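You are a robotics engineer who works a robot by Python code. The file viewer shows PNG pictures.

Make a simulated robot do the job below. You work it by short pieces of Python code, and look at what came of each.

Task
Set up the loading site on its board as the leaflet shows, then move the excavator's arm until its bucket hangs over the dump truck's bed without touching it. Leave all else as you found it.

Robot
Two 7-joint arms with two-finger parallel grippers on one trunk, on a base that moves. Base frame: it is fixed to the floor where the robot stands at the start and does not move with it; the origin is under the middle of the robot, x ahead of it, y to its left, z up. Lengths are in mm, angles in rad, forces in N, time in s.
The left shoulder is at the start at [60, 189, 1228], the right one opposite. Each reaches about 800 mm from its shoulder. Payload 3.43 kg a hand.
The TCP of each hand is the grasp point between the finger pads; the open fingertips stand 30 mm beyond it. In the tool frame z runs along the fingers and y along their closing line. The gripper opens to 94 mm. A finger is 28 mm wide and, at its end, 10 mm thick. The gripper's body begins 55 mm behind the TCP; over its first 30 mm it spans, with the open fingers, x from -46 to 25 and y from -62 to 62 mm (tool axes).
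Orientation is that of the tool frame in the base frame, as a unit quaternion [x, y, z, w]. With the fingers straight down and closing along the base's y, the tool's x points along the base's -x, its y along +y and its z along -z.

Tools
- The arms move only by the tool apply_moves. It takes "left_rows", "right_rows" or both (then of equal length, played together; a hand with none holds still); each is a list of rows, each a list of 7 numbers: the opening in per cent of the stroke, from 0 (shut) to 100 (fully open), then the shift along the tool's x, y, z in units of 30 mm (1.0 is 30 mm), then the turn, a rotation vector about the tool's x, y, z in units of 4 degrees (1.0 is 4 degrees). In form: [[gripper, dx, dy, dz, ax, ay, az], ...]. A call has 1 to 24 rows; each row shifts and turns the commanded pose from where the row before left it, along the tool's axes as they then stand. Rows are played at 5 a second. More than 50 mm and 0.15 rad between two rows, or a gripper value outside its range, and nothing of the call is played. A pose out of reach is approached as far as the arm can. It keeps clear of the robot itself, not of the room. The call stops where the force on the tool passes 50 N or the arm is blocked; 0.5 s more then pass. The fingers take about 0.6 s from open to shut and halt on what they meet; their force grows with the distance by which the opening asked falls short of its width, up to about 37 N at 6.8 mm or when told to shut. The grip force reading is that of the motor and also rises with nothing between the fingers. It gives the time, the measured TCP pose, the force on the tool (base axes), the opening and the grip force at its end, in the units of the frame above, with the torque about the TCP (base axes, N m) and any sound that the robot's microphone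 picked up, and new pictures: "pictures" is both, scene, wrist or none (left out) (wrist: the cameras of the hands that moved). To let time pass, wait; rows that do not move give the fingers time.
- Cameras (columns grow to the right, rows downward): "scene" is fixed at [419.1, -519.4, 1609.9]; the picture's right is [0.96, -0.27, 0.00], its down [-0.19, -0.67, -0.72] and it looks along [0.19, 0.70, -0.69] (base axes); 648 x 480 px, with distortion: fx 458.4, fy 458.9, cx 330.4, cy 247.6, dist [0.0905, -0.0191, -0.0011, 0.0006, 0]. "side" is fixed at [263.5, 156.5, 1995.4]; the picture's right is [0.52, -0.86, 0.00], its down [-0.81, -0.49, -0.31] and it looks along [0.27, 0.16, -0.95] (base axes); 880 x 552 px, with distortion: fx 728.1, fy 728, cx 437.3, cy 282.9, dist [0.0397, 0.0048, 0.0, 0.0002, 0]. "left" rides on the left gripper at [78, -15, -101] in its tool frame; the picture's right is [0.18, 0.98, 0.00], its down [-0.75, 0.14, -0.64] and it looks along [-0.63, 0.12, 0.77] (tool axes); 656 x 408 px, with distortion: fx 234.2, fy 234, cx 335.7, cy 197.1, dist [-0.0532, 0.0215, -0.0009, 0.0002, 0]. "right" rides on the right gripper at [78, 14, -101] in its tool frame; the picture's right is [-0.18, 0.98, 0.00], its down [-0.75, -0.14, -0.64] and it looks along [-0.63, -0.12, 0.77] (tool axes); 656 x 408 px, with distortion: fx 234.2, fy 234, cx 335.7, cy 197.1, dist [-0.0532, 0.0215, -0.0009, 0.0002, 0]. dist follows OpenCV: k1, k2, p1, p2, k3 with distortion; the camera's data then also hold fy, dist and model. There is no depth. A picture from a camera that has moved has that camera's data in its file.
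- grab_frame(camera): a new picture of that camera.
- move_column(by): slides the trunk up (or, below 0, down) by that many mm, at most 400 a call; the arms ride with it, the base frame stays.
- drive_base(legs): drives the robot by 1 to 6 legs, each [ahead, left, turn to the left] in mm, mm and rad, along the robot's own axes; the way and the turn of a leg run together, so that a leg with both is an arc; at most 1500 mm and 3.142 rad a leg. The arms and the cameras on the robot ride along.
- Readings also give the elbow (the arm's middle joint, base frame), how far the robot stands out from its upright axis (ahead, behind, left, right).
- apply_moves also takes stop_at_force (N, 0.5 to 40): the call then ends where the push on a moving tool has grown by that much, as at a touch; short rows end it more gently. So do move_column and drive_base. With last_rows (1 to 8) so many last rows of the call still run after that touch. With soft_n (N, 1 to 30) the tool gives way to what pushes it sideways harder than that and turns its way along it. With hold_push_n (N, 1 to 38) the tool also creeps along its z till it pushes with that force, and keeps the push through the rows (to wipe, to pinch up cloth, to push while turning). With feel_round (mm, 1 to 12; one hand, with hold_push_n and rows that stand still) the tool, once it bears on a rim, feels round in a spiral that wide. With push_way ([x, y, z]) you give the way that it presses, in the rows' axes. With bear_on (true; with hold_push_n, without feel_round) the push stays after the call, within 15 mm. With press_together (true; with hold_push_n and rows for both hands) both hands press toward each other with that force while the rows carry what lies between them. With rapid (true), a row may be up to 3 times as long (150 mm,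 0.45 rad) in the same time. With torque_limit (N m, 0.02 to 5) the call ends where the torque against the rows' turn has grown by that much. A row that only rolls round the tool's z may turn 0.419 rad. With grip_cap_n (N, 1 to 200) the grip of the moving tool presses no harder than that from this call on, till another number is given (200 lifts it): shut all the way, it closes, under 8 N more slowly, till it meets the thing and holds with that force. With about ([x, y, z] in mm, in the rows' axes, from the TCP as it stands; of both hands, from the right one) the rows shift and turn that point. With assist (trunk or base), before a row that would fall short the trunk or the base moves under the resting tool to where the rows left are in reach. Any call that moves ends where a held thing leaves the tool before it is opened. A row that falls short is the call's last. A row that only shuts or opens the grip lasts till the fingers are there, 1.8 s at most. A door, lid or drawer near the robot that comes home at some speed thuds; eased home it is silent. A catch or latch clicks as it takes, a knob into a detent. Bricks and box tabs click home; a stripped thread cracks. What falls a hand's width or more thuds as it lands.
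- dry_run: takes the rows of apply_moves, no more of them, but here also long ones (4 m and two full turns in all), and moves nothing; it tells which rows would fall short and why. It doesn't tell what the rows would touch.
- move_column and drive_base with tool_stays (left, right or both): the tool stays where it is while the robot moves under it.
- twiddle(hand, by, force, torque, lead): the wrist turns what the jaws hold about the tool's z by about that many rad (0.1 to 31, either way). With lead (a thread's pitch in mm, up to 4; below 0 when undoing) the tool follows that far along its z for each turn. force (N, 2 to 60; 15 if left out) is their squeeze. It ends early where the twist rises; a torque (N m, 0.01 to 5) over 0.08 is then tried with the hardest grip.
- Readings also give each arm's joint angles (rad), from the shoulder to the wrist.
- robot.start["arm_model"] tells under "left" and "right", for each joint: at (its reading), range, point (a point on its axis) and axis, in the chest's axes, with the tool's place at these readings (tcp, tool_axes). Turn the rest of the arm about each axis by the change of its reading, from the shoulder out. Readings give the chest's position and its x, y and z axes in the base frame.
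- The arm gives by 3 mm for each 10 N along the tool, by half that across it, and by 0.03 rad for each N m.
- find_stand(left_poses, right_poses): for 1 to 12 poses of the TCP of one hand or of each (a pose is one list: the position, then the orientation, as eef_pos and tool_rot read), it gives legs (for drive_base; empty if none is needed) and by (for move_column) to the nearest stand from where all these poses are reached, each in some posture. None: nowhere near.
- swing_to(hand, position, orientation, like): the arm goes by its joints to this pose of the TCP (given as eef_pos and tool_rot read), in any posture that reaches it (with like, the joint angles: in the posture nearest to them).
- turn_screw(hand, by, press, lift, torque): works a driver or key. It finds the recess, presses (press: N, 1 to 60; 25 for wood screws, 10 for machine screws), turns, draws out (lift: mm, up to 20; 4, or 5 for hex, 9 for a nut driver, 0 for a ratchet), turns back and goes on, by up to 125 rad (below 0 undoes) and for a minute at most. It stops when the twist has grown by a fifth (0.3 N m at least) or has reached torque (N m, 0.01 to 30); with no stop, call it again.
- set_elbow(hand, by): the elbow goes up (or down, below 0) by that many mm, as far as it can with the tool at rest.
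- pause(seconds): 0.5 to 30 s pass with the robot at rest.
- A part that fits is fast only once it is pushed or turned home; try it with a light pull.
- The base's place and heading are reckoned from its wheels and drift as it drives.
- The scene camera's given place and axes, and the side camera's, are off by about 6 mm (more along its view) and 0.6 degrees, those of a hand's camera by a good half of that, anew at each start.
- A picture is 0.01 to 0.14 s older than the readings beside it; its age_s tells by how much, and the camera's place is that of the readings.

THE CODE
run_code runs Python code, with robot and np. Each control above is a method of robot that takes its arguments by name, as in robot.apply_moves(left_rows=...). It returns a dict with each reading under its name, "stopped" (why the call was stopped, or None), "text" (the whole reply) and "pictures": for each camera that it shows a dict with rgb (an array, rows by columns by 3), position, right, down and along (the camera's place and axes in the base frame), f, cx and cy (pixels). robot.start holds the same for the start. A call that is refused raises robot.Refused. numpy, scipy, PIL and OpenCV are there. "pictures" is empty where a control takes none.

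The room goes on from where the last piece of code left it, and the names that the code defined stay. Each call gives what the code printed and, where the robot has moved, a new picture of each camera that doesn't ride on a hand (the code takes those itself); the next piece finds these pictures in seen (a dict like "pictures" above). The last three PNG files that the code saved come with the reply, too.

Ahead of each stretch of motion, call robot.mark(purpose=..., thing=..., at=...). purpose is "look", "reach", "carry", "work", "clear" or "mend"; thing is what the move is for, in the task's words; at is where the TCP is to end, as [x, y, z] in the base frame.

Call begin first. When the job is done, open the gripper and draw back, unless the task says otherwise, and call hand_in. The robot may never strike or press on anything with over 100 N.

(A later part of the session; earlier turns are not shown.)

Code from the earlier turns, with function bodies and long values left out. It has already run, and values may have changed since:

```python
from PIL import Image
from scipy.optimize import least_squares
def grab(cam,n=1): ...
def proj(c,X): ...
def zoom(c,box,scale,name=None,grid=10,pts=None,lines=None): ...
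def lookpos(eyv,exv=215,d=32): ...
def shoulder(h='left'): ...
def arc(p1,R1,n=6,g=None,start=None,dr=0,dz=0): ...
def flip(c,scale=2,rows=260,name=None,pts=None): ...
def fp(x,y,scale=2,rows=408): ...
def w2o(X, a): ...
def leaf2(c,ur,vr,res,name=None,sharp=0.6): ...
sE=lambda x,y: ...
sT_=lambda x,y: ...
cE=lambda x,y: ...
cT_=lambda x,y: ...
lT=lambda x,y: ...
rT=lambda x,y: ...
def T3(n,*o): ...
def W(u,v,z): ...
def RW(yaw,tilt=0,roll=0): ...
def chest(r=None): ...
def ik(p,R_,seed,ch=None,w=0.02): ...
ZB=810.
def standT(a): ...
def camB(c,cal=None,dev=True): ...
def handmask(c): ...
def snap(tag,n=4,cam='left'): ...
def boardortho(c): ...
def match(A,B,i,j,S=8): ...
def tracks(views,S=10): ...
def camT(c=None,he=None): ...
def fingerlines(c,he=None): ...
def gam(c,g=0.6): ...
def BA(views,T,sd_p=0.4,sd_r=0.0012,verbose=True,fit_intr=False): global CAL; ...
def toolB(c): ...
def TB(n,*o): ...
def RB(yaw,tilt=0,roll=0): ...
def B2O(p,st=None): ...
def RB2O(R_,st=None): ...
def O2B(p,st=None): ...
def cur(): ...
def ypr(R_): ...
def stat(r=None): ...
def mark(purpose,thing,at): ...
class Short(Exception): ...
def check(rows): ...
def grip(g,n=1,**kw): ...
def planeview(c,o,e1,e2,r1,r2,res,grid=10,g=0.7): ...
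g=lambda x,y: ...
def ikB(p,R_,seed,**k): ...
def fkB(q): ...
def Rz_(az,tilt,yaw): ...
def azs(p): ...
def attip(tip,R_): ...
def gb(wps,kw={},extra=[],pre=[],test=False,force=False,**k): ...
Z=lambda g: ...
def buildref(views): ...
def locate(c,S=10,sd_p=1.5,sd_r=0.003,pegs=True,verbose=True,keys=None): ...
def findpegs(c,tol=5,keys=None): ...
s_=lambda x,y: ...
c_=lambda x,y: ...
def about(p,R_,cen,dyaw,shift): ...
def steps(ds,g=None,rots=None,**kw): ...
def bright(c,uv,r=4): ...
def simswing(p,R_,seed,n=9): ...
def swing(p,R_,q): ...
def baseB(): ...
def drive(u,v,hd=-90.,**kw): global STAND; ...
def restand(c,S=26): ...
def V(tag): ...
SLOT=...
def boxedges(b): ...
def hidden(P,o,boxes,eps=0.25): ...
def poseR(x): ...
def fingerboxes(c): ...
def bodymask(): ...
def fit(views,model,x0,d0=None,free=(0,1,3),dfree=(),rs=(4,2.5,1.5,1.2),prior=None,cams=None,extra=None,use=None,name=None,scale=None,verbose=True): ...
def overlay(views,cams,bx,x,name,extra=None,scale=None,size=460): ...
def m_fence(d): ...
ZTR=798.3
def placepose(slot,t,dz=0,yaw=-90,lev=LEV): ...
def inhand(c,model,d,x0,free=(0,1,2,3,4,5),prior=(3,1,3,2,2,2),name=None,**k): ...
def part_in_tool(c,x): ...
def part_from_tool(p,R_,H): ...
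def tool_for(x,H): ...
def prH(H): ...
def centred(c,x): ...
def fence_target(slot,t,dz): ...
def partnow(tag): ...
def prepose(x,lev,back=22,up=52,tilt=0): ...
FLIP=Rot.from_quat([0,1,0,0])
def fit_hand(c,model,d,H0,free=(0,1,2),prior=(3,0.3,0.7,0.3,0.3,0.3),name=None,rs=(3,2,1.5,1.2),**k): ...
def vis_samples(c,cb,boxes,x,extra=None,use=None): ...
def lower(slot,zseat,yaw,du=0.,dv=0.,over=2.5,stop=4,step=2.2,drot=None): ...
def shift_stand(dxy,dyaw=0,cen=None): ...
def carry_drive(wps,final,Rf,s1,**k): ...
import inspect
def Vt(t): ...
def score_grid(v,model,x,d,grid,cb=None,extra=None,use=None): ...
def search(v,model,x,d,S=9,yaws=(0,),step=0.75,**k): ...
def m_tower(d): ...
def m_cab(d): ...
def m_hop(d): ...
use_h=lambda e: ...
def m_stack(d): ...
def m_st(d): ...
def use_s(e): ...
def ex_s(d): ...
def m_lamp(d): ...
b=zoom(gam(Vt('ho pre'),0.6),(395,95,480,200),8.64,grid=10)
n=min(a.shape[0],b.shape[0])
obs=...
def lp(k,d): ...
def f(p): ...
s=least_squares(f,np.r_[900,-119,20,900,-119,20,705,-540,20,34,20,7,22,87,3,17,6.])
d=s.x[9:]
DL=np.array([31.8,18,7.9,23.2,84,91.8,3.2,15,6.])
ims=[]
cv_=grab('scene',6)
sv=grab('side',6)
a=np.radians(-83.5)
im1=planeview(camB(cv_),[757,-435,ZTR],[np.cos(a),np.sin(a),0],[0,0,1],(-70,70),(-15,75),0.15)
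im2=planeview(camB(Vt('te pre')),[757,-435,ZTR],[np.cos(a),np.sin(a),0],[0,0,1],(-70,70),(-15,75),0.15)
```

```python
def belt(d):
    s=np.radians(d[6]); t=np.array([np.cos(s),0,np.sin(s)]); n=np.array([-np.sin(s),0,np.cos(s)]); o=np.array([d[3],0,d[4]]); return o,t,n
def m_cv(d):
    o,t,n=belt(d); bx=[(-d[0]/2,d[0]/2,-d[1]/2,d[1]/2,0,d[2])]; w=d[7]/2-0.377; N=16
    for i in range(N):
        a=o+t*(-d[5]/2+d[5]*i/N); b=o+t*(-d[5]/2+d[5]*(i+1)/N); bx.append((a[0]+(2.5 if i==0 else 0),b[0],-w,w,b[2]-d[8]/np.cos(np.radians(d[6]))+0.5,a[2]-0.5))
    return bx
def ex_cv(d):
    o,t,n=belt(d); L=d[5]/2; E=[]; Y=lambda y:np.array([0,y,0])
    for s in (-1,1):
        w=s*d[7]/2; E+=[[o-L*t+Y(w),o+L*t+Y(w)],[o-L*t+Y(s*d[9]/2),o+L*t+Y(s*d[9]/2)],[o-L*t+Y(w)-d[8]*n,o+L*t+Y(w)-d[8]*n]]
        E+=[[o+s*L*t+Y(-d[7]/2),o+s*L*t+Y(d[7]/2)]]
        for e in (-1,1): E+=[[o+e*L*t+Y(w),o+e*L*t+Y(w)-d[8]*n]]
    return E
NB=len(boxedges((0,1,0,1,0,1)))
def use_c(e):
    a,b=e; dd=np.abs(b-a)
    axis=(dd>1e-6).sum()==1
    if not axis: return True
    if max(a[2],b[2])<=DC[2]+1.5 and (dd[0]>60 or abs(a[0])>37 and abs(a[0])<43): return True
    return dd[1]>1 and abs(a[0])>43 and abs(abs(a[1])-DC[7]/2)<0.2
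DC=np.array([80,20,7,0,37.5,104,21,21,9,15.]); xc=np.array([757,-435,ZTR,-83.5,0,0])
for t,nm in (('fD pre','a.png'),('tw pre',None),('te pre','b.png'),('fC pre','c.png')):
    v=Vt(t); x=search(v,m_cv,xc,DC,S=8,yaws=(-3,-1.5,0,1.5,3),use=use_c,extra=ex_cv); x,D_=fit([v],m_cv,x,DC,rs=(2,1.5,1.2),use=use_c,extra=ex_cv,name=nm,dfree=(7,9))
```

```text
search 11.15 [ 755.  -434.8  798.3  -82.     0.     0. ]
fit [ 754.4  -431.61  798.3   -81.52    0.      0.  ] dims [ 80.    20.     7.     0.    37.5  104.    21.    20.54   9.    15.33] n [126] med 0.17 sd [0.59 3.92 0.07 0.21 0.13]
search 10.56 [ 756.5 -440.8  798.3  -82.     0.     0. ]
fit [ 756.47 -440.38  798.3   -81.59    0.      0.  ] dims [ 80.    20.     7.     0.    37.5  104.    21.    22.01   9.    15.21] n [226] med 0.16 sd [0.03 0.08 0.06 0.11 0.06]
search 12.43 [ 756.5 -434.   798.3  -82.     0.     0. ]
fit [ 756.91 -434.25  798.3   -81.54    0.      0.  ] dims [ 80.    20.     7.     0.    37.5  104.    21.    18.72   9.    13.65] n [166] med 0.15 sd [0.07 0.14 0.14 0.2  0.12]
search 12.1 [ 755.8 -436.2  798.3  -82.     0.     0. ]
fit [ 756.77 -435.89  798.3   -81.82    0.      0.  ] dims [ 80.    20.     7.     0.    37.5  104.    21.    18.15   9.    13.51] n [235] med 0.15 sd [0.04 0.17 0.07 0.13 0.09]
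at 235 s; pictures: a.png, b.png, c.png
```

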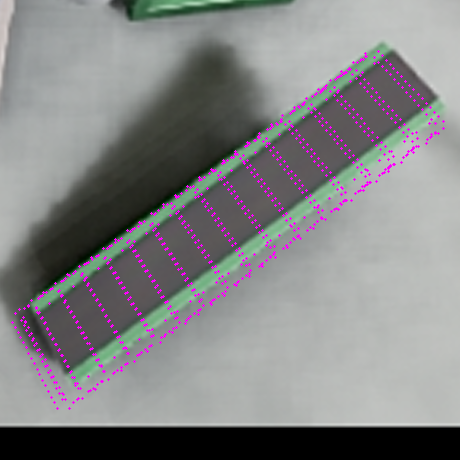

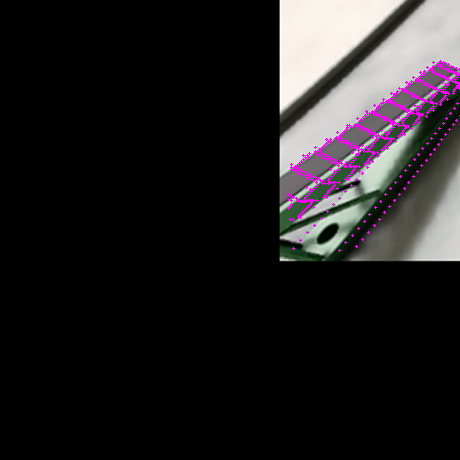

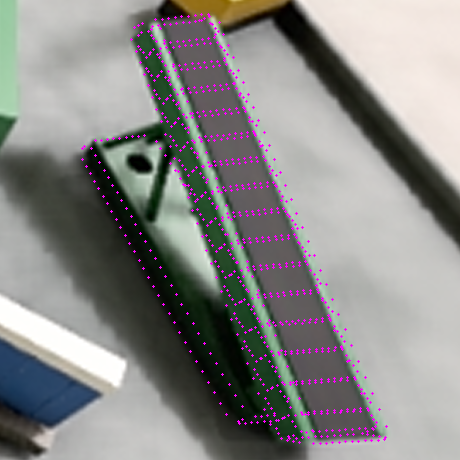

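```python
src=inspect.getsource(overlay).replace('size=460)','size=460,use=None)').replace('vis_samples(v,cb,bx,x,extra)','vis_samples(v,cb,bx,x,extra,use)'); exec(src)
src=inspect.getsource(fit).replace('extra(d) if extra else None,scale)','extra(d) if extra else None,scale,use=use)'); exec(src)
a=zoom(gam(Vt('fC pre'),0.5),(75,55,185,205),6.5,grid=10)
b=zoom(gam(Vt('te pre'),0.5),(520,0,656,140),6.5,grid=10)
im=np.zeros((max(a.shape[0],b.shape[0]),a.shape[1]+b.shape[1],3),np.uint8); im[:a.shape[0],:a.shape[1]]=a; im[:b.shape[0],a.shape[1]:]=b; Image.fromarray(im).save('a.png'); print(a.shape)
a=zoom(gam(Vt('fD pre'),0.5),(175,5,325,130),5,grid=10)
b=zoom(gam(Vt('tw pre'),0.5),(300,0,450,125),5,grid=10)
Image.fromarray(np.hstack([a,b])).save('b.png')
```

```text
(975, 715, 3)
at 235 s; pictures: a.png, b.png
```

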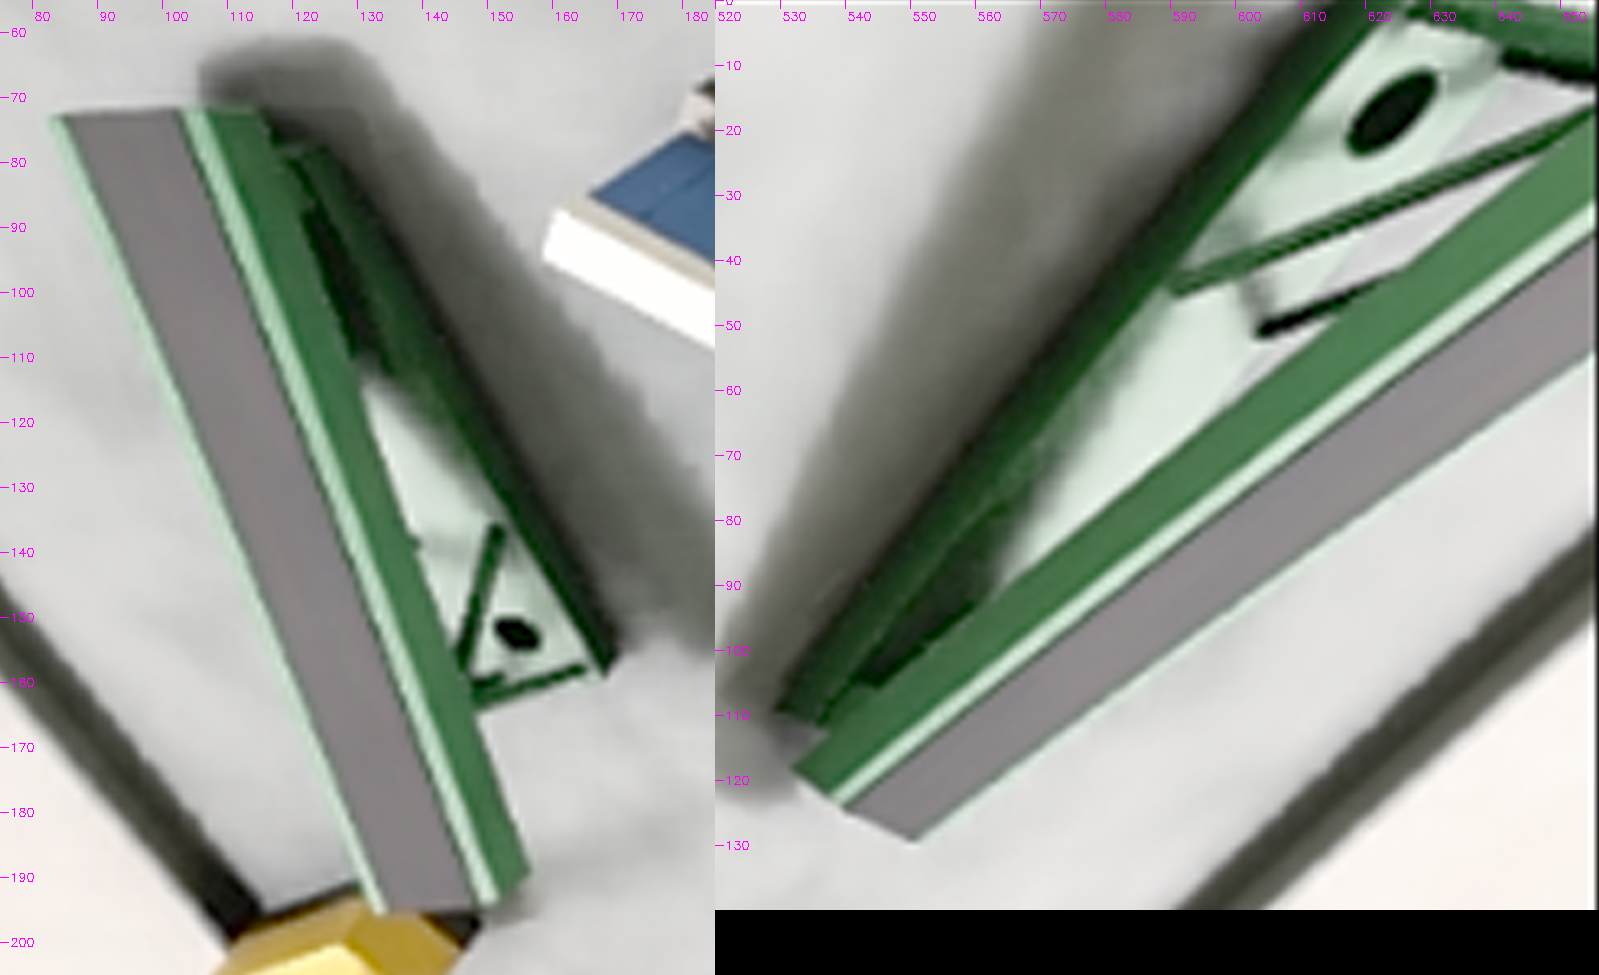

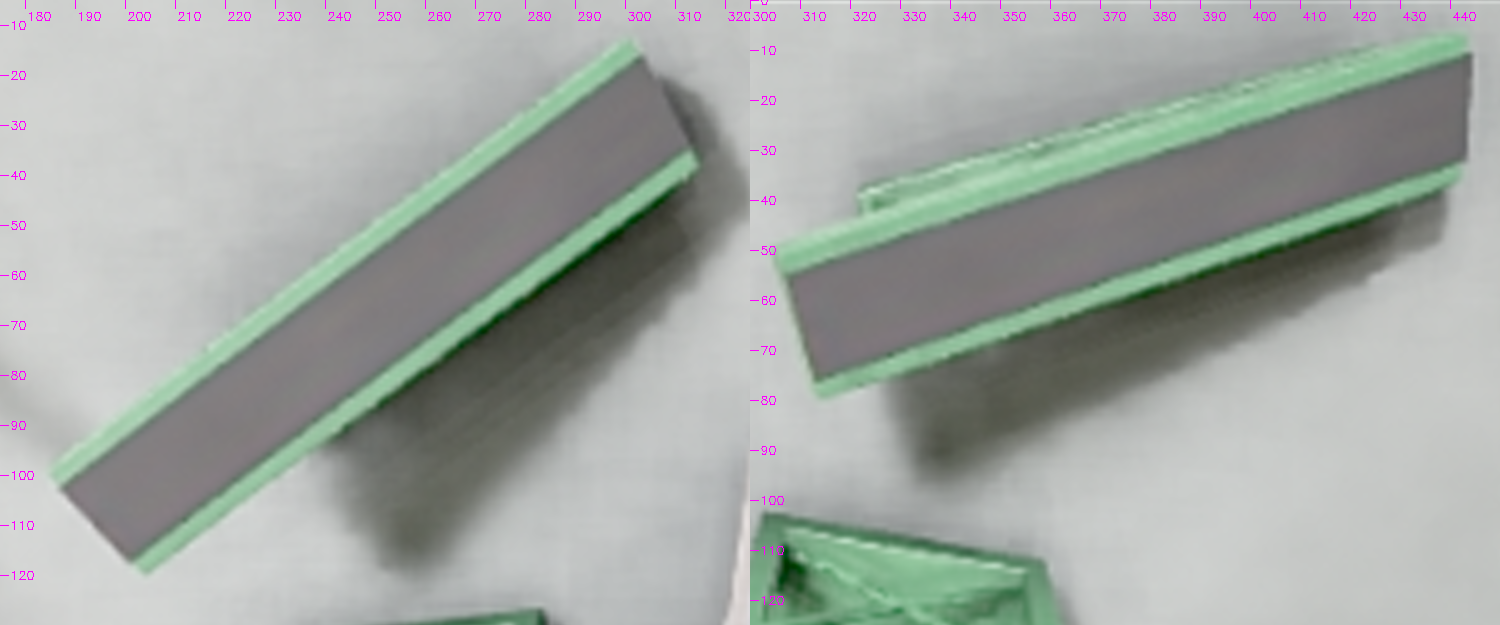

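```python
obs=[('fC pre',[(('T',-1,-1),(82.4,72.7)),(('T',-1,1),(106.2,71.6)),(('U',-1,1),(115.3,72.4)),(('T',1,-1),(132.5,195.8)),(('T',1,1),(151.6,193.9)),(('U',1,1),(156.7,189.5)),(('B',1,1),(168.1,159.3)),(('0',1,1),(170.7,155.8)),(('H',1,0),(154.5,152.5))]),
('te pre',[(('T',-1,-1),(550.5,129.7)),(('T',-1,1),(538,122.6)),(('U',-1,1),(531.5,118.5)),(('0',-1,1),(529.4,109.1)),(('B',-1,1),(536.2,112)),(('H',1,0),(624.3,17.4))]),
('fD pre',[(('T',-1,-1),(301.4,12.6)),(('T',-1,1),(315,38.4)),(('T',1,-1),(185,99.8)),(('T',1,1),(204.2,120.2))]),
('tw pre',[(('T',-1,-1),(444,8)),(('T',-1,1),(442.6,35.6)),(('T',1,-1),(305.6,51.4)),(('T',1,1),(314,80)),(('B',1,-1),(321.6,38.4))])]
def cp(k,d):
    w,sx,sy=k; o,t,n=belt(d)
    if w=='H': return np.array([30,0,d[2]])
    if w in '0B': return np.array([sx*d[0]/2,sy*d[1]/2,d[2] if w=='B' else 0])
    return o+sx*t*d[5]/2+[0,sy*d[7]/2,0]-(n*d[8] if w=='U' else 0)
def f(p):
    d=np.r_[p[12:],14]; out=[]
    for i,(t,L) in enumerate(obs):
        x=np.r_[p[3*i:3*i+2],ZTR,p[3*i+2],0,0]; P=poseR(x).apply([cp(k,d) for k,_ in L])+x[:3]; out.append((proj(camB(Vt(t)),P)-np.array([u for _,u in L])).ravel())
    return np.concatenate(out)
s=least_squares(f,np.r_[[757,-435,-82]*4,DC[:9]]); print(s.x.round(2),np.abs(s.fun).max().round(2),np.abs(s.fun).mean().round(2))
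print((np.sqrt(np.diag(np.linalg.inv(s.jac.T@s.jac)))*0.35).round(2)[12:])
DC=np.r_[s.x[12:],14.]
for i,(t,nm) in enumerate((('fC pre','a.png'),('te pre',None),('fD pre','b.png'),('tw pre','c.png'))):
    x,D_=fit([Vt(t)],m_cv,np.r_[s.x[3*i:3*i+2],ZTR,s.x[3*i+2],0,0],DC,rs=(1.5,1.2),use=use_c,extra=ex_cv,name=nm,dfree=(5,7,9))
```

```text
[ 7.5595e+02 -4.3642e+02 -8.1700e+01  7.5593e+02 -4.3430e+02 -8.0750e+01
  7.5670e+02 -4.3617e+02 -8.1470e+01  7.5585e+02 -4.4066e+02 -8.1750e+01
  7.9390e+01  1.8220e+01  7.9900e+00 -1.2000e-01  3.5490e+01  1.0320e+02
  2.1350e+01  1.7190e+01  8.7000e+00] 1.31 0.38
[0.34 0.47 0.36 0.16 0.41 0.25 0.23 0.13 0.29]
fit [ 756.42 -437.03  798.3   -81.53    0.      0.  ] dims [ 79.39  18.22   7.99  -0.12  35.49 104.57  21.35  16.2    8.7   16.18] n [240] med 0.09 sd [0.03 0.19 0.06 0.49 0.07 0.08]
fit [ 756.39 -434.1   798.3   -81.01    0.      0.  ] dims [ 79.39  18.22   7.99  -0.12  35.49 103.33  21.35  16.53   8.7   11.31] n [177] med 0.14 sd [0.05 0.17 0.12 0.59 0.11 0.2 ]
fit [ 756.47 -436.35  798.3   -81.56    0.      0.  ] dims [ 79.39  18.22   7.99  -0.12  35.49 104.54  21.35  18.05   8.7   13.04] n [222] med 0.17 sd [0.05 0.25 0.05 0.46 0.09 0.07]
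fit [ 755.61 -440.54  798.3   -81.64    0.      0.  ] dims [ 79.39  18.22   7.99  -0.12  35.49 104.    21.35  17.6    8.7   13.09] n [253] med 0.16 sd [0.03 0.06 0.05 0.14 0.08 0.06]
at 235 s; pictures: a.png, b.png, c.png
```

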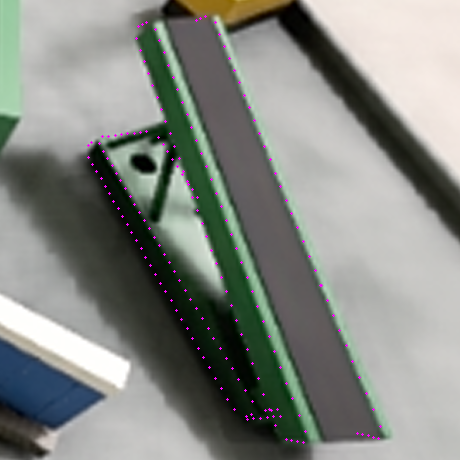

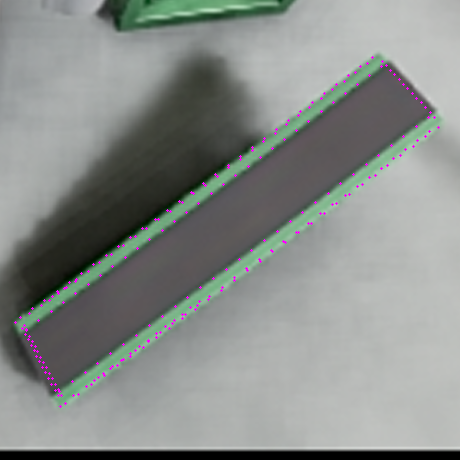

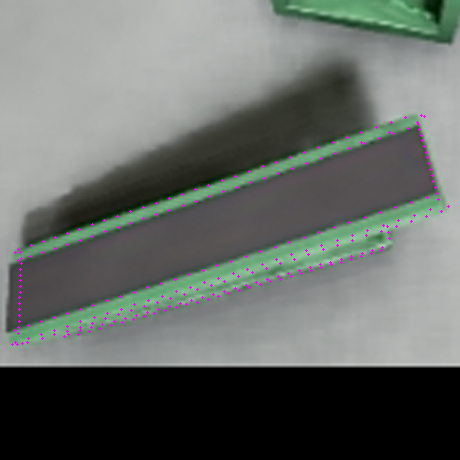

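```python
def m_cv(d):
    o,t,n=belt(d); bx=[(-d[0]/2,d[0]/2,-d[1]/2,d[1]/2,0,d[2])]; w=round(d[7]/2-0.35,1)+0.00377; N=16
    for i in range(N):
        a=o+t*(-d[5]/2+d[5]*i/N); b=o+t*(-d[5]/2+d[5]*(i+1)/N); bx.append((a[0]+(2.5 if i==0 else 0),b[0],-w,w,b[2]-d[8]/np.cos(np.radians(d[6]))+0.5,a[2]-0.5))
    return bx
def use_c(e): return abs((abs(e[0][1])*10)%1-0.0377)>1e-6
DC=np.array([80,18,8,-0.12,35.5,103.8,21.35,17.6,8.7,13.]); xc=np.array([756.3,-436.3,ZTR,-81.5,0,0])
pp,pg,Rg=prepose(xc,41,back=12,up=56)
mark('reach','conveyor',pg)
p0,R0_=cur()
r=carry_drive([(p0+[-5,0,30],R0_,72),(np.array([885,190,935.]),RB(-14),60),(np.array([850,10,925.]),RB(-50),48)],pp,Rg,(386,-55),g=44,vmax=34)
c=snap('cv pre')
x=search(c,m_cv,xc,DC,S=10,yaws=(-2,0,2),use=use_c,extra=ex_cv); xc,D_=fit([c],m_cv,x,DC,rs=(2,1.5,1.2),use=use_c,extra=ex_cv,name='b.png',dfree=(5,7,9))
flip(c,2.2,260,'a.png')
```

```text
before the drive at [ 757.2 -139.7  895.3]
t 238.6 stop None | B [ 757.7 -141.4  896.1] ypr [-8.118e+01  7.000e-02 -6.000e-02] | F [ 0.6 -0.3 -0. ] M [-0.01  0.04  0.  ] | open 43.7 gf 0.1 | q [ 0.79  1.    0.21  1.07  0.    0.86 -0.65]
    rows 17 miss [ 0.6 -1.7  0.8] [-0.08  0.05 -0.11]
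t 241.2 stop None | B [ 751.1 -428.4  897.1] ypr [-8.215e+01 -4.000e-02  1.600e-01] | F [-0.9  0.5 -0.5] M [ 0.02 -0.01 -0.02] | open 43.3 gf 0.2 | q [ 0.79  1.    0.21  1.07 -0.    0.86 -0.64]
base [196.    5.9 -90.6] shoulder [ 386.9  -55.4 1141.7] stand 11
search 13.31 [ 757.6 -436.6  798.3  -81.5    0.     0. ]
fit [ 757.74 -436.76  798.3   -81.58    0.      0.  ] dims [ 80.    18.     8.    -0.12  35.5  103.5   21.35  17.71   8.7   13.04] n [235] med 0.17 sd [0.03 0.08 0.07 0.15 0.11 0.08]
at 241 s; pictures: scene, side, b.png, a.png
```

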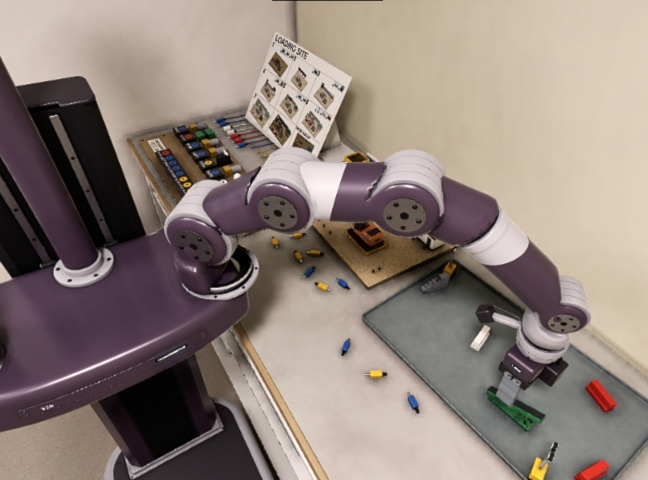

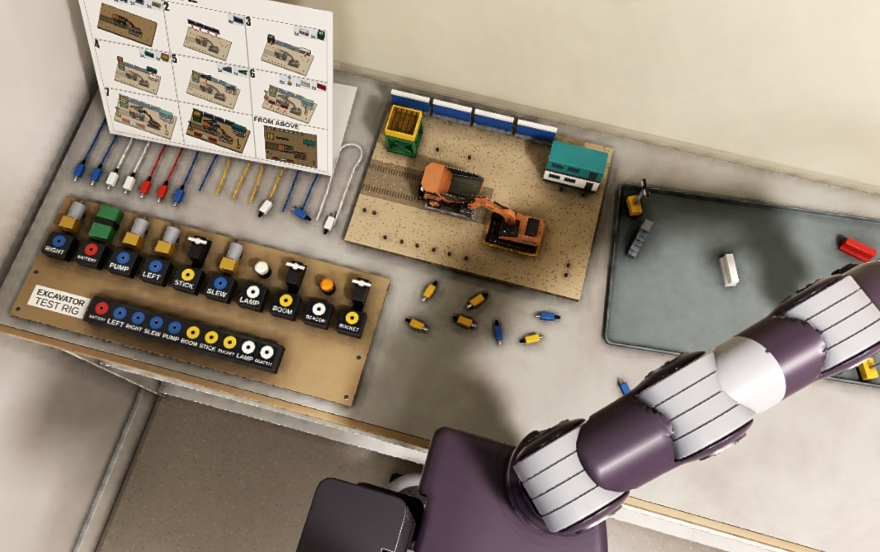

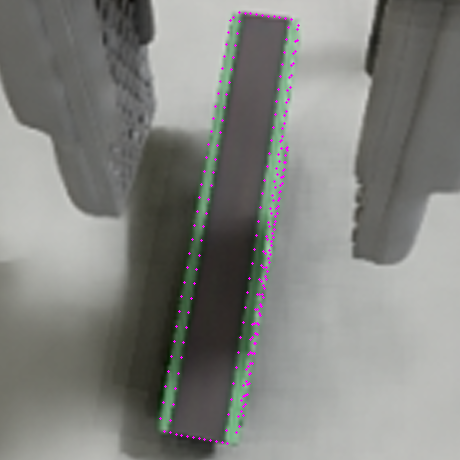

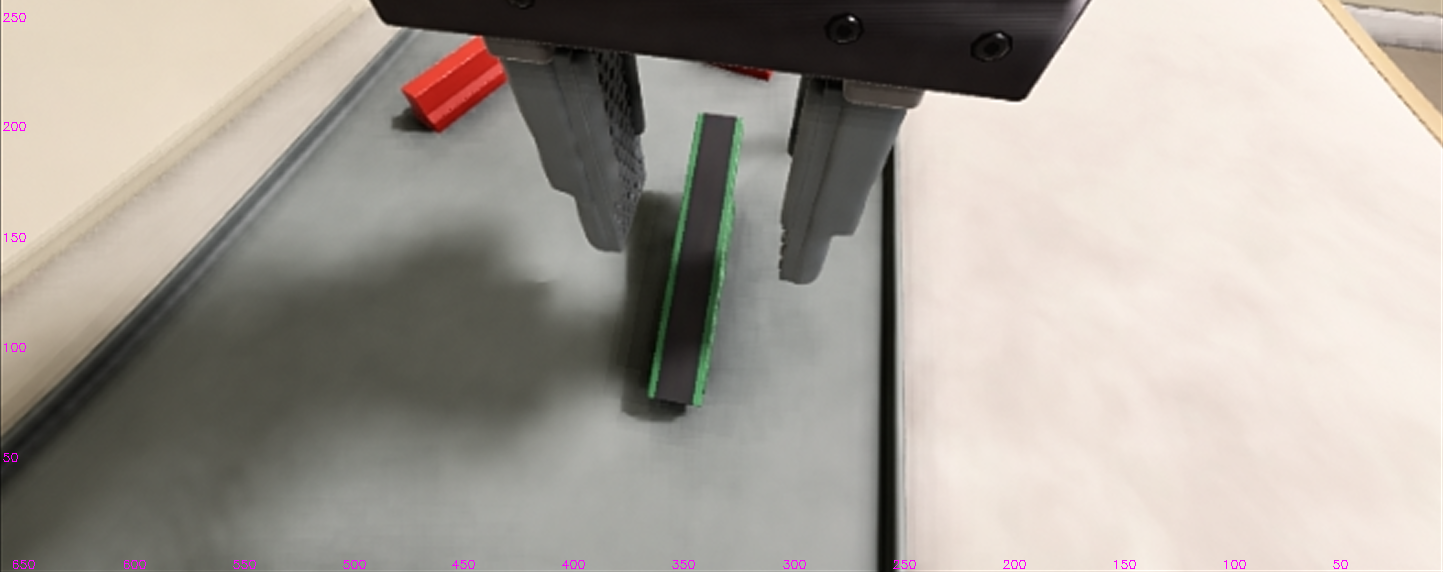

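```python
_,pg,Rg=prepose(xc,40.5)
r=gb([(pg+[0,0,36],Rg,42),(pg,Rg,36)],vmax=26,blend=10,kw=dict(stop_at_force=8))
c=snap('cv at')
x=search(c,m_cv,xc,DC,S=4,use=use_c,extra=ex_cv); x,_=fit([c],m_cv,x,DC,rs=(2,1.5,1.2),use=use_c,extra=ex_cv,name='c.png')
H0=part_in_tool(c,x); prH(H0)
assert abs(H0[0][1])<3.5 and not r['stopped']
r=grip(0,grip_cap_n=15)
c=snap('cv held')
H=fit_hand(c,m_cv,DC,(H0[0]*[1,0,1],FLIP.inv()),free=(0,1,2,3),prior=(3,2,0.4,2,1,1),name='b.png',use=use_c,extra=ex_cv,rs=(2,1.5,1.2))
flip(c,2.2,260,'a.png')
```

```text
t 244.6 stop None | B [ 759.7 -438.1  838.8] ypr [-81.7   -0.11  -0.12] | F [-0.5  0.  -0.1] M [ 0.01  0.01 -0.01] | open 33.9 gf 0.1 | q [ 0.79  1.18  0.19  0.94  0.    0.84 -0.63]
    rows 4 miss [ 2.  -1.3 -0. ] [ 0.09  0.13 -0.12]
search 14.88 [ 759.7 -437.8  798.3  -81.6    0.     0. ]
fit [ 759.55 -437.94  798.3   -81.73    0.      0.  ] dims [ 80.    18.     8.    -0.12  35.5  103.8   21.35  17.6    8.7   13.  ] n [193] med 0.25 sd [0.03 0.05 0.07]
in tool [ 0.09 -0.06 40.47] [-0.12 -0.11  0.03]
t 245.9 stop None | B [ 759.8 -438.5  839. ] ypr [-81.73  -0.1   -0.11] | F [-0.4  0.2  1.7] M [-0.05  0.01 -0.01] | open 21.6 gf 12.1 | q [ 0.79  1.18  0.19  0.93  0.    0.84 -0.63]
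fit [-0.8   0.27  0.05  0.43  0.    0.  ] dims [ 80.    18.     8.    -0.12  35.5  103.8   21.35  17.6    8.7   13.  ] n [151] med 0.27 sd [0.08 0.05 0.27 0.09]
in tool [ 0.89  0.27 40.41] [ 0.    0.   -0.43]
at 246 s; pictures: scene, side, c.png, b.png, a.png
```

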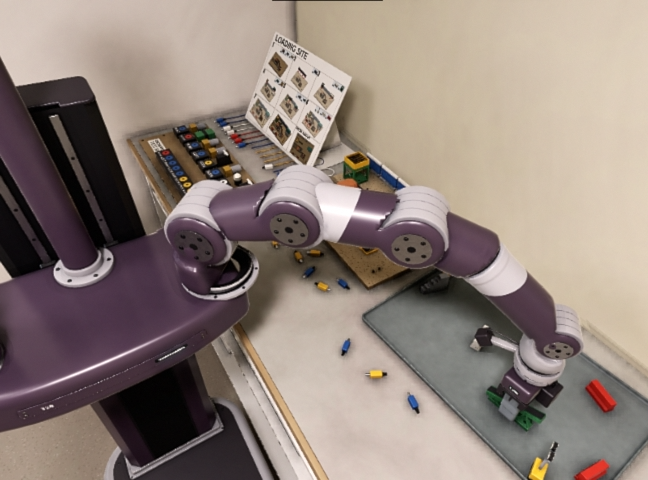

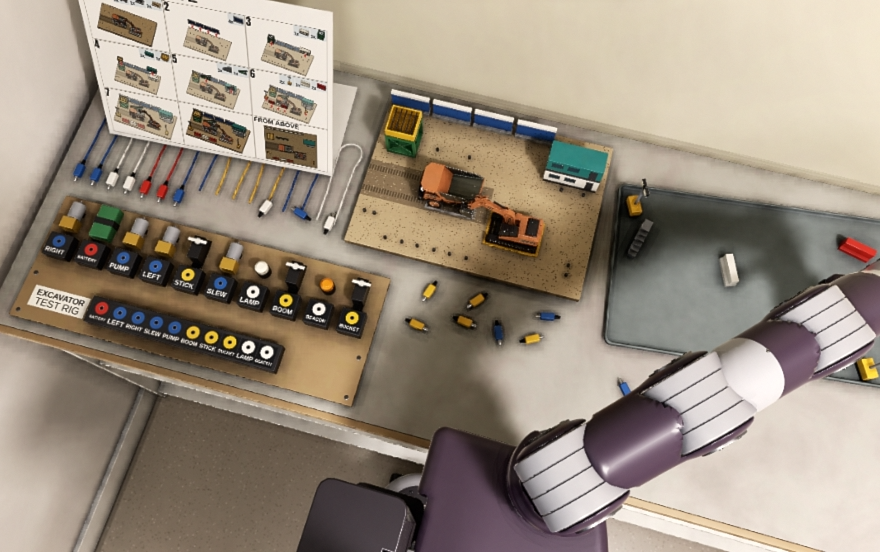

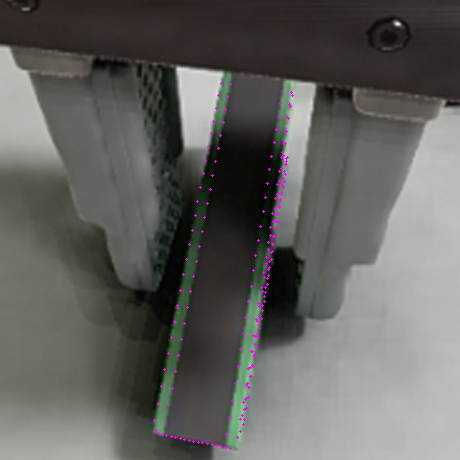

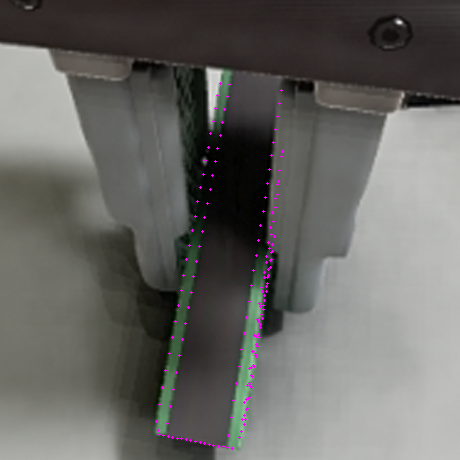

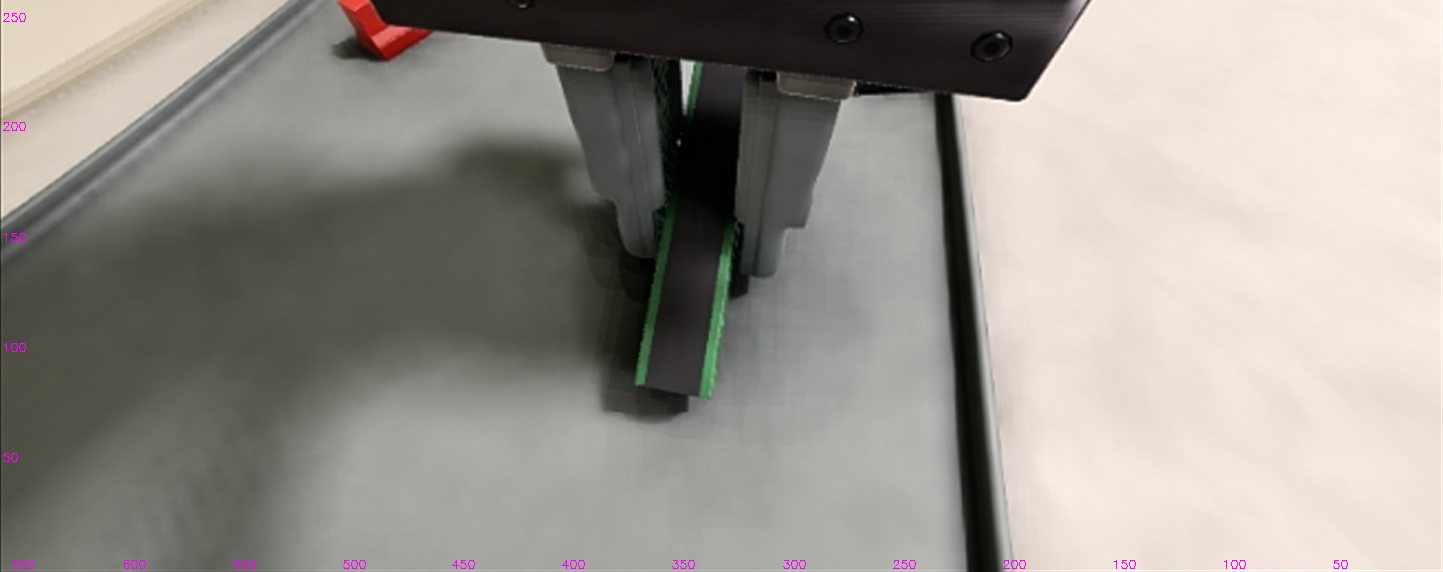

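```python
xt=np.r_[SLOT['cv'],ZB+13,-90,0,0]; ph,Rh=tool_for(xt,H); print(ph.round(1),ypr(Rh))
mark('carry','conveyor',ph)
p0,R0_=cur()
r=carry_drive([(p0+[0,0,30],R0_,0),(np.array([790,-330,915.]),RB(-84),0),(np.array([850,-130,945.]),RB(-88),0)],[897,195,943],Rh,(386,92),g=0,vmax=34)
c=snap('cv high'); restand(c); locate(c)
H=fit_hand(c,m_cv,DC,H,free=(0,1,2,3),prior=(3,2,0.4,2,1,1),name='b.png',use=use_c,extra=ex_cv,rs=(2,1.5,1.2))
flip(c,2.2,260,'a.png')
```

```text
[915.8 215.9 863.4] [-90.43  -0.     0.  ]
before the drive at [898.8  41.8 943. ]
t 250.4 stop None | B [897.   44.9 943.1] ypr [-9.057e+01 -1.600e-01  5.000e-02] | F [-0.4 -0.5 -0.2] M [0.03 0.03 0.01] | open 21.6 gf 12.1 | q [ 1.78  0.9   0.21  1.09 -0.    0.94 -1.77]
    rows 17 miss [-1.9  3.1  0.1] [ 0.16 -0.05  0.46]
t 252.2 stop None | B [895.9 196.2 944.1] ypr [-90.4    0.24   0.23] | F [ 0.2 -0.1 -0. ] M [-0.02 -0.    0.02] | open 21.6 gf 12.6 | q [ 1.78  0.89  0.21  1.1   0.    0.93 -1.79]
base [195.  150.8 -90.1] shoulder [ 388.7   92.7 1141.5] stand 12
restand 45 inl 39 shift [ 2.8 -2.5] -0.13
restand 52 inl 45 shift [-0.3 -0.1] 0.01
base [192.4 152.1 -90. ] shoulder [ 386.3   94.3 1141.5]
locate cv high patches 49 pegs 5 med 0.13 inl 49 dev [-0.33  0.03 -1.66] [-0.07 -0.03 -0.03] -> tool [892.92 198.72 942.53] [-90.32   0.31   0.25]
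fit [ 0.01 -0.11  0.25  0.11  0.    0.  ] dims [ 80.    18.     8.    -0.12  35.5  103.8   21.35  17.6    8.7   13.  ] n [154] med 0.18 sd [0.11 0.06 0.45 0.08]
in tool [ 0.87  0.16 40.16] [ 0.    0.   -0.54]
at 252 s; pictures: scene, side, b.png, a.png
```

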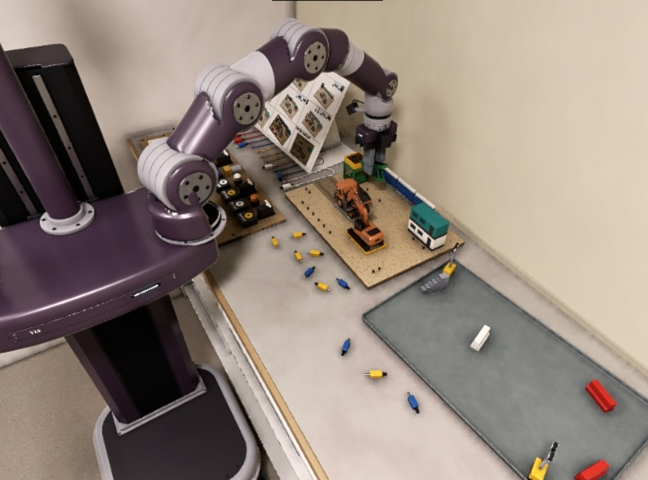

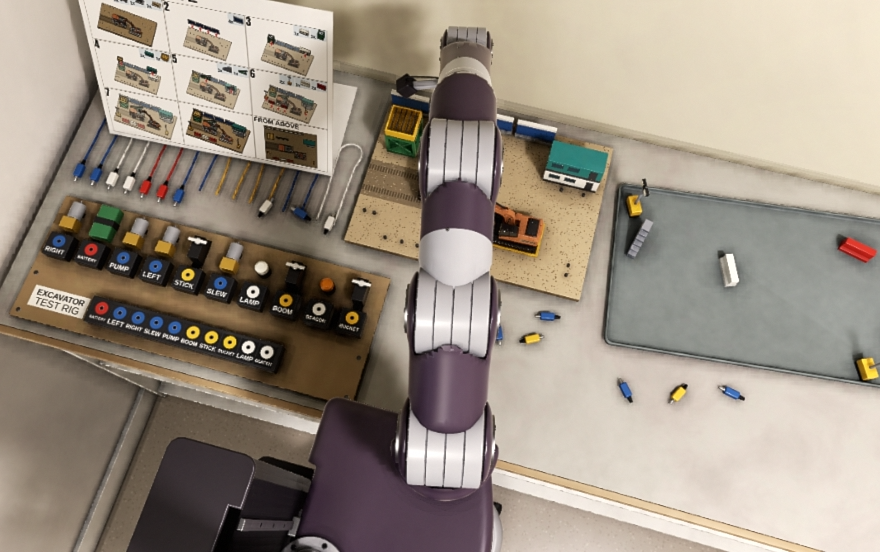

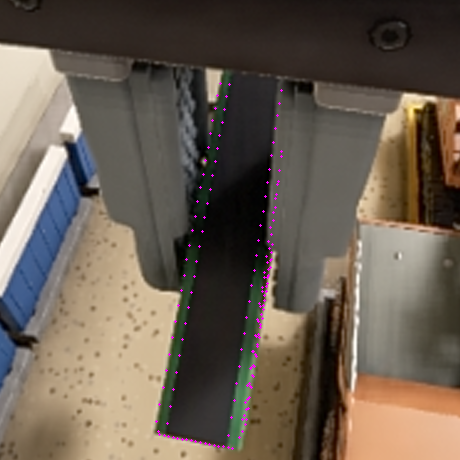

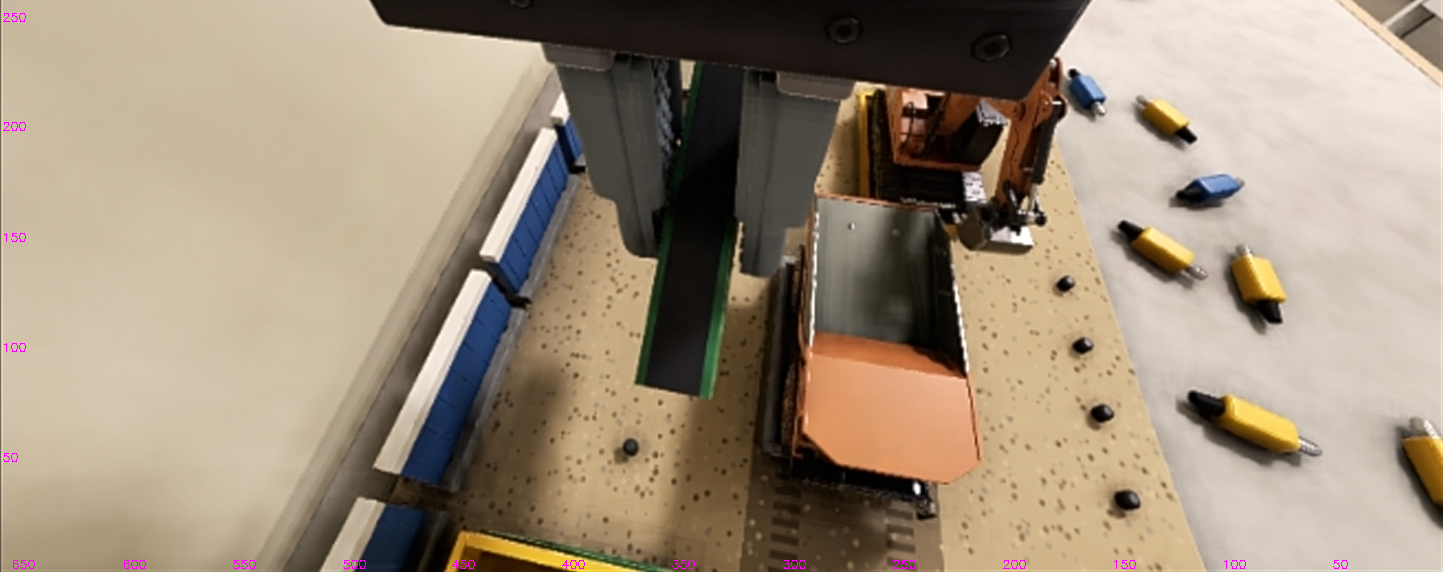

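```python
xt=np.r_[SLOT['cv'],ZB+13,-90,0,0]; ph,Rh=tool_for(xt,H); print(ph.round(1),ypr(Rh))
r=gb([(ph+[-3,-3,34],Rh,0),(ph,Rh,0)],vmax=26,blend=10,kw=dict(stop_at_force=6))
c,x=partnow('cv hover')
H=fit_hand(c,m_cv,DC,H,free=(0,1,2,3),prior=(3,2,0.3,2,1,1),name='b.png',use=use_c,extra=ex_cv,rs=(2,1.5,1.2))
print(part_from_tool(*toolB(c),H).round(2),SLOT['cv'])
flip(c,2.2,260,'a.png')
```

```text
[915.9 215.9 863.2] [-90.54  -0.     0.  ]
t 256.1 stop None | B [916.1 214.1 862.3] ypr [-9.051e+01  3.000e-02  2.400e-01] | F [ 0.5 -0.5  0.4] M [-0.    0.03 -0.01] | open 21.6 gf 12.4 | q [ 1.8   1.17  0.17  0.87  0.    0.92 -1.81]
    rows 5 miss [ 0.2 -1.8 -0.9] [-0.03 -0.24  0.03]
locate cv hover patches 17 pegs 4 med 0.2 inl 14 dev [-1.12  1.57  0.14] [-0.16 -0.04  0.18] -> tool [915.27 215.41 862.65] [-90.33   0.19   0.28]
   part [ 9.1563e+02  2.1615e+02  8.2249e+02 -8.9790e+01 -1.9000e-01  2.8000e-01]
fit [-0.06 -0.01  0.04 -0.05  0.    0.  ] dims [ 80.    18.     8.    -0.12  35.5  103.8   21.35  17.6    8.7   13.  ] n [153] med 0.21 sd [0.07 0.05 0.21 0.09]
in tool [ 0.94  0.15 40.12] [ 0.    0.   -0.49]
[ 9.1562e+02  2.1622e+02  8.2253e+02 -8.9840e+01 -1.9000e-01  2.8000e-01] (916.05, 216.8)
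at 256 s; pictures: scene, side, b.png, a.png
```

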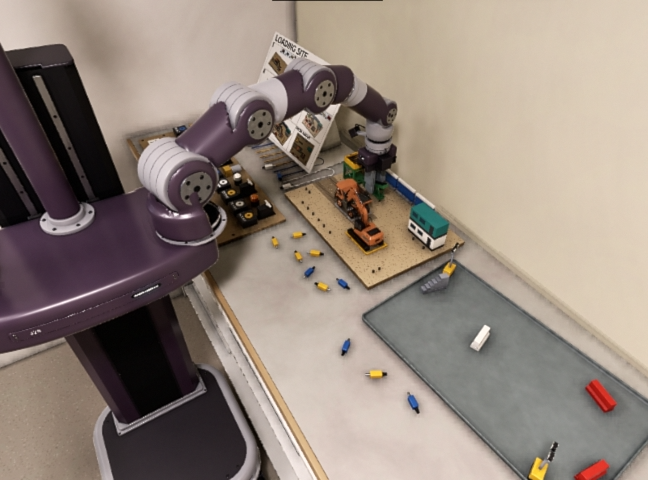

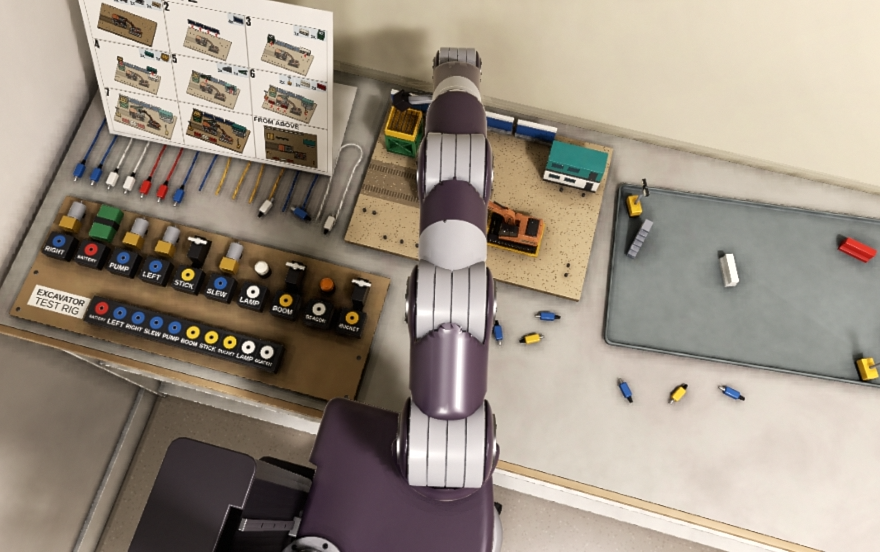

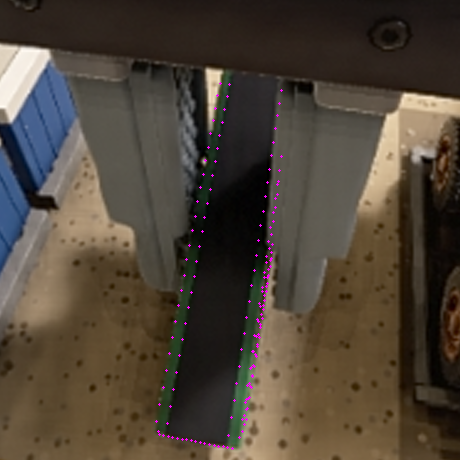

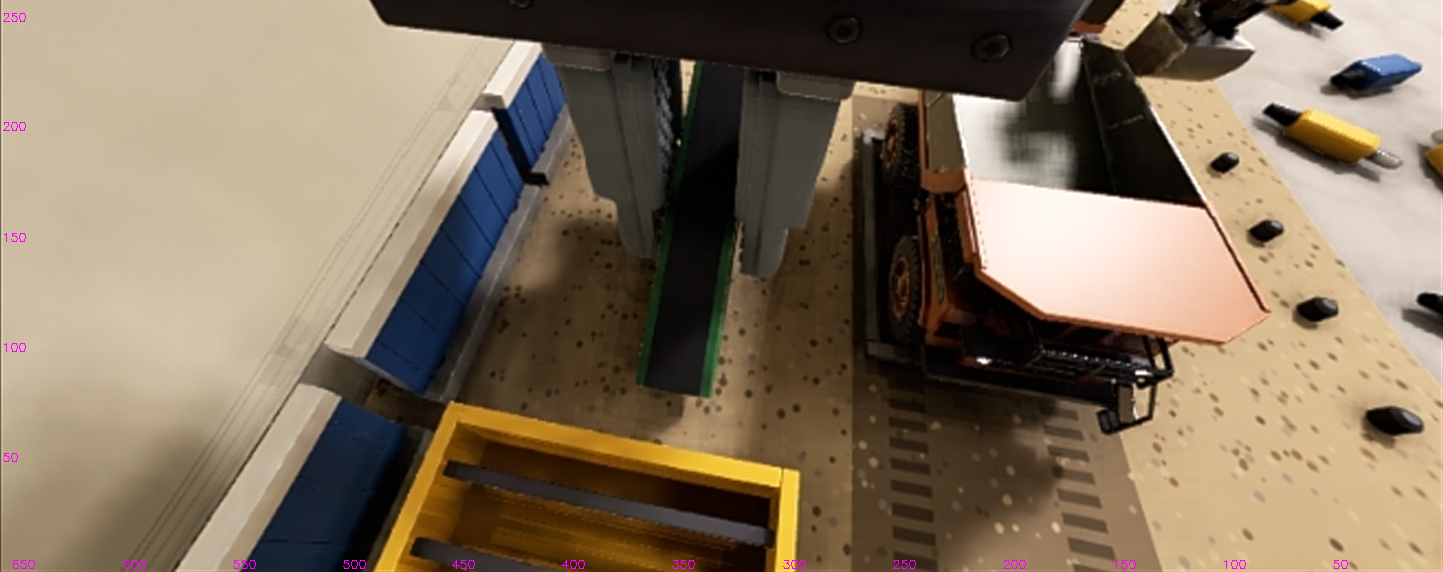

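```python
r=lower('cv',ZB,-90,dv=-0.1,over=2.0,stop=5)
c,x=partnow('cv down')
H2=fit_hand(c,m_cv,DC,H,free=(0,1,2,3),prior=(3,2,0.5,2,1,1),name='b.png',use=use_c,extra=ex_cv,rs=(2,1.5,1.2))
print(part_from_tool(*toolB(c),H2).round(2),SLOT['cv'])
flip(c,2.2,260,'a.png')
```

```text
corr [ 0.43  0.48 -0.  ] -0.16 down 14.5
t 257.7 stop None | B [917.4 215.6 851. ] ypr [-90.86  -0.15  -0.27] | F [ 0.7 -1.2  1.6] M [-0.02  0.01  0.  ] | open 21.6 gf 12.2 | q [ 1.8   1.22  0.16  0.83 -0.    0.93 -1.81]
locate cv down patches 11 pegs 3 med 0.1 inl 11 dev [-0.84 -0.56 -0.19] [ 0.18 -0.    0.05] -> tool [916.66 215.34 850.59] [-90.8   -0.33  -0.27]
   part [ 9.1664e+02  2.1650e+02  8.1047e+02 -9.0310e+01  3.3000e-01 -2.7000e-01]
fit [-0.04 -0.04  0.18  0.21  0.    0.  ] dims [ 80.    18.     8.    -0.12  35.5  103.8   21.35  17.6    8.7   13.  ] n [153] med 0.2 sd [0.1  0.06 0.37 0.09]
in tool [ 0.98  0.1  39.95] [ 0.   0.  -0.7]
[ 9.1660e+02  2.1655e+02  8.1065e+02 -9.0100e+01  3.3000e-01 -2.6000e-01] (916.05, 216.8)
at 258 s; pictures: scene, side, b.png, a.png
```

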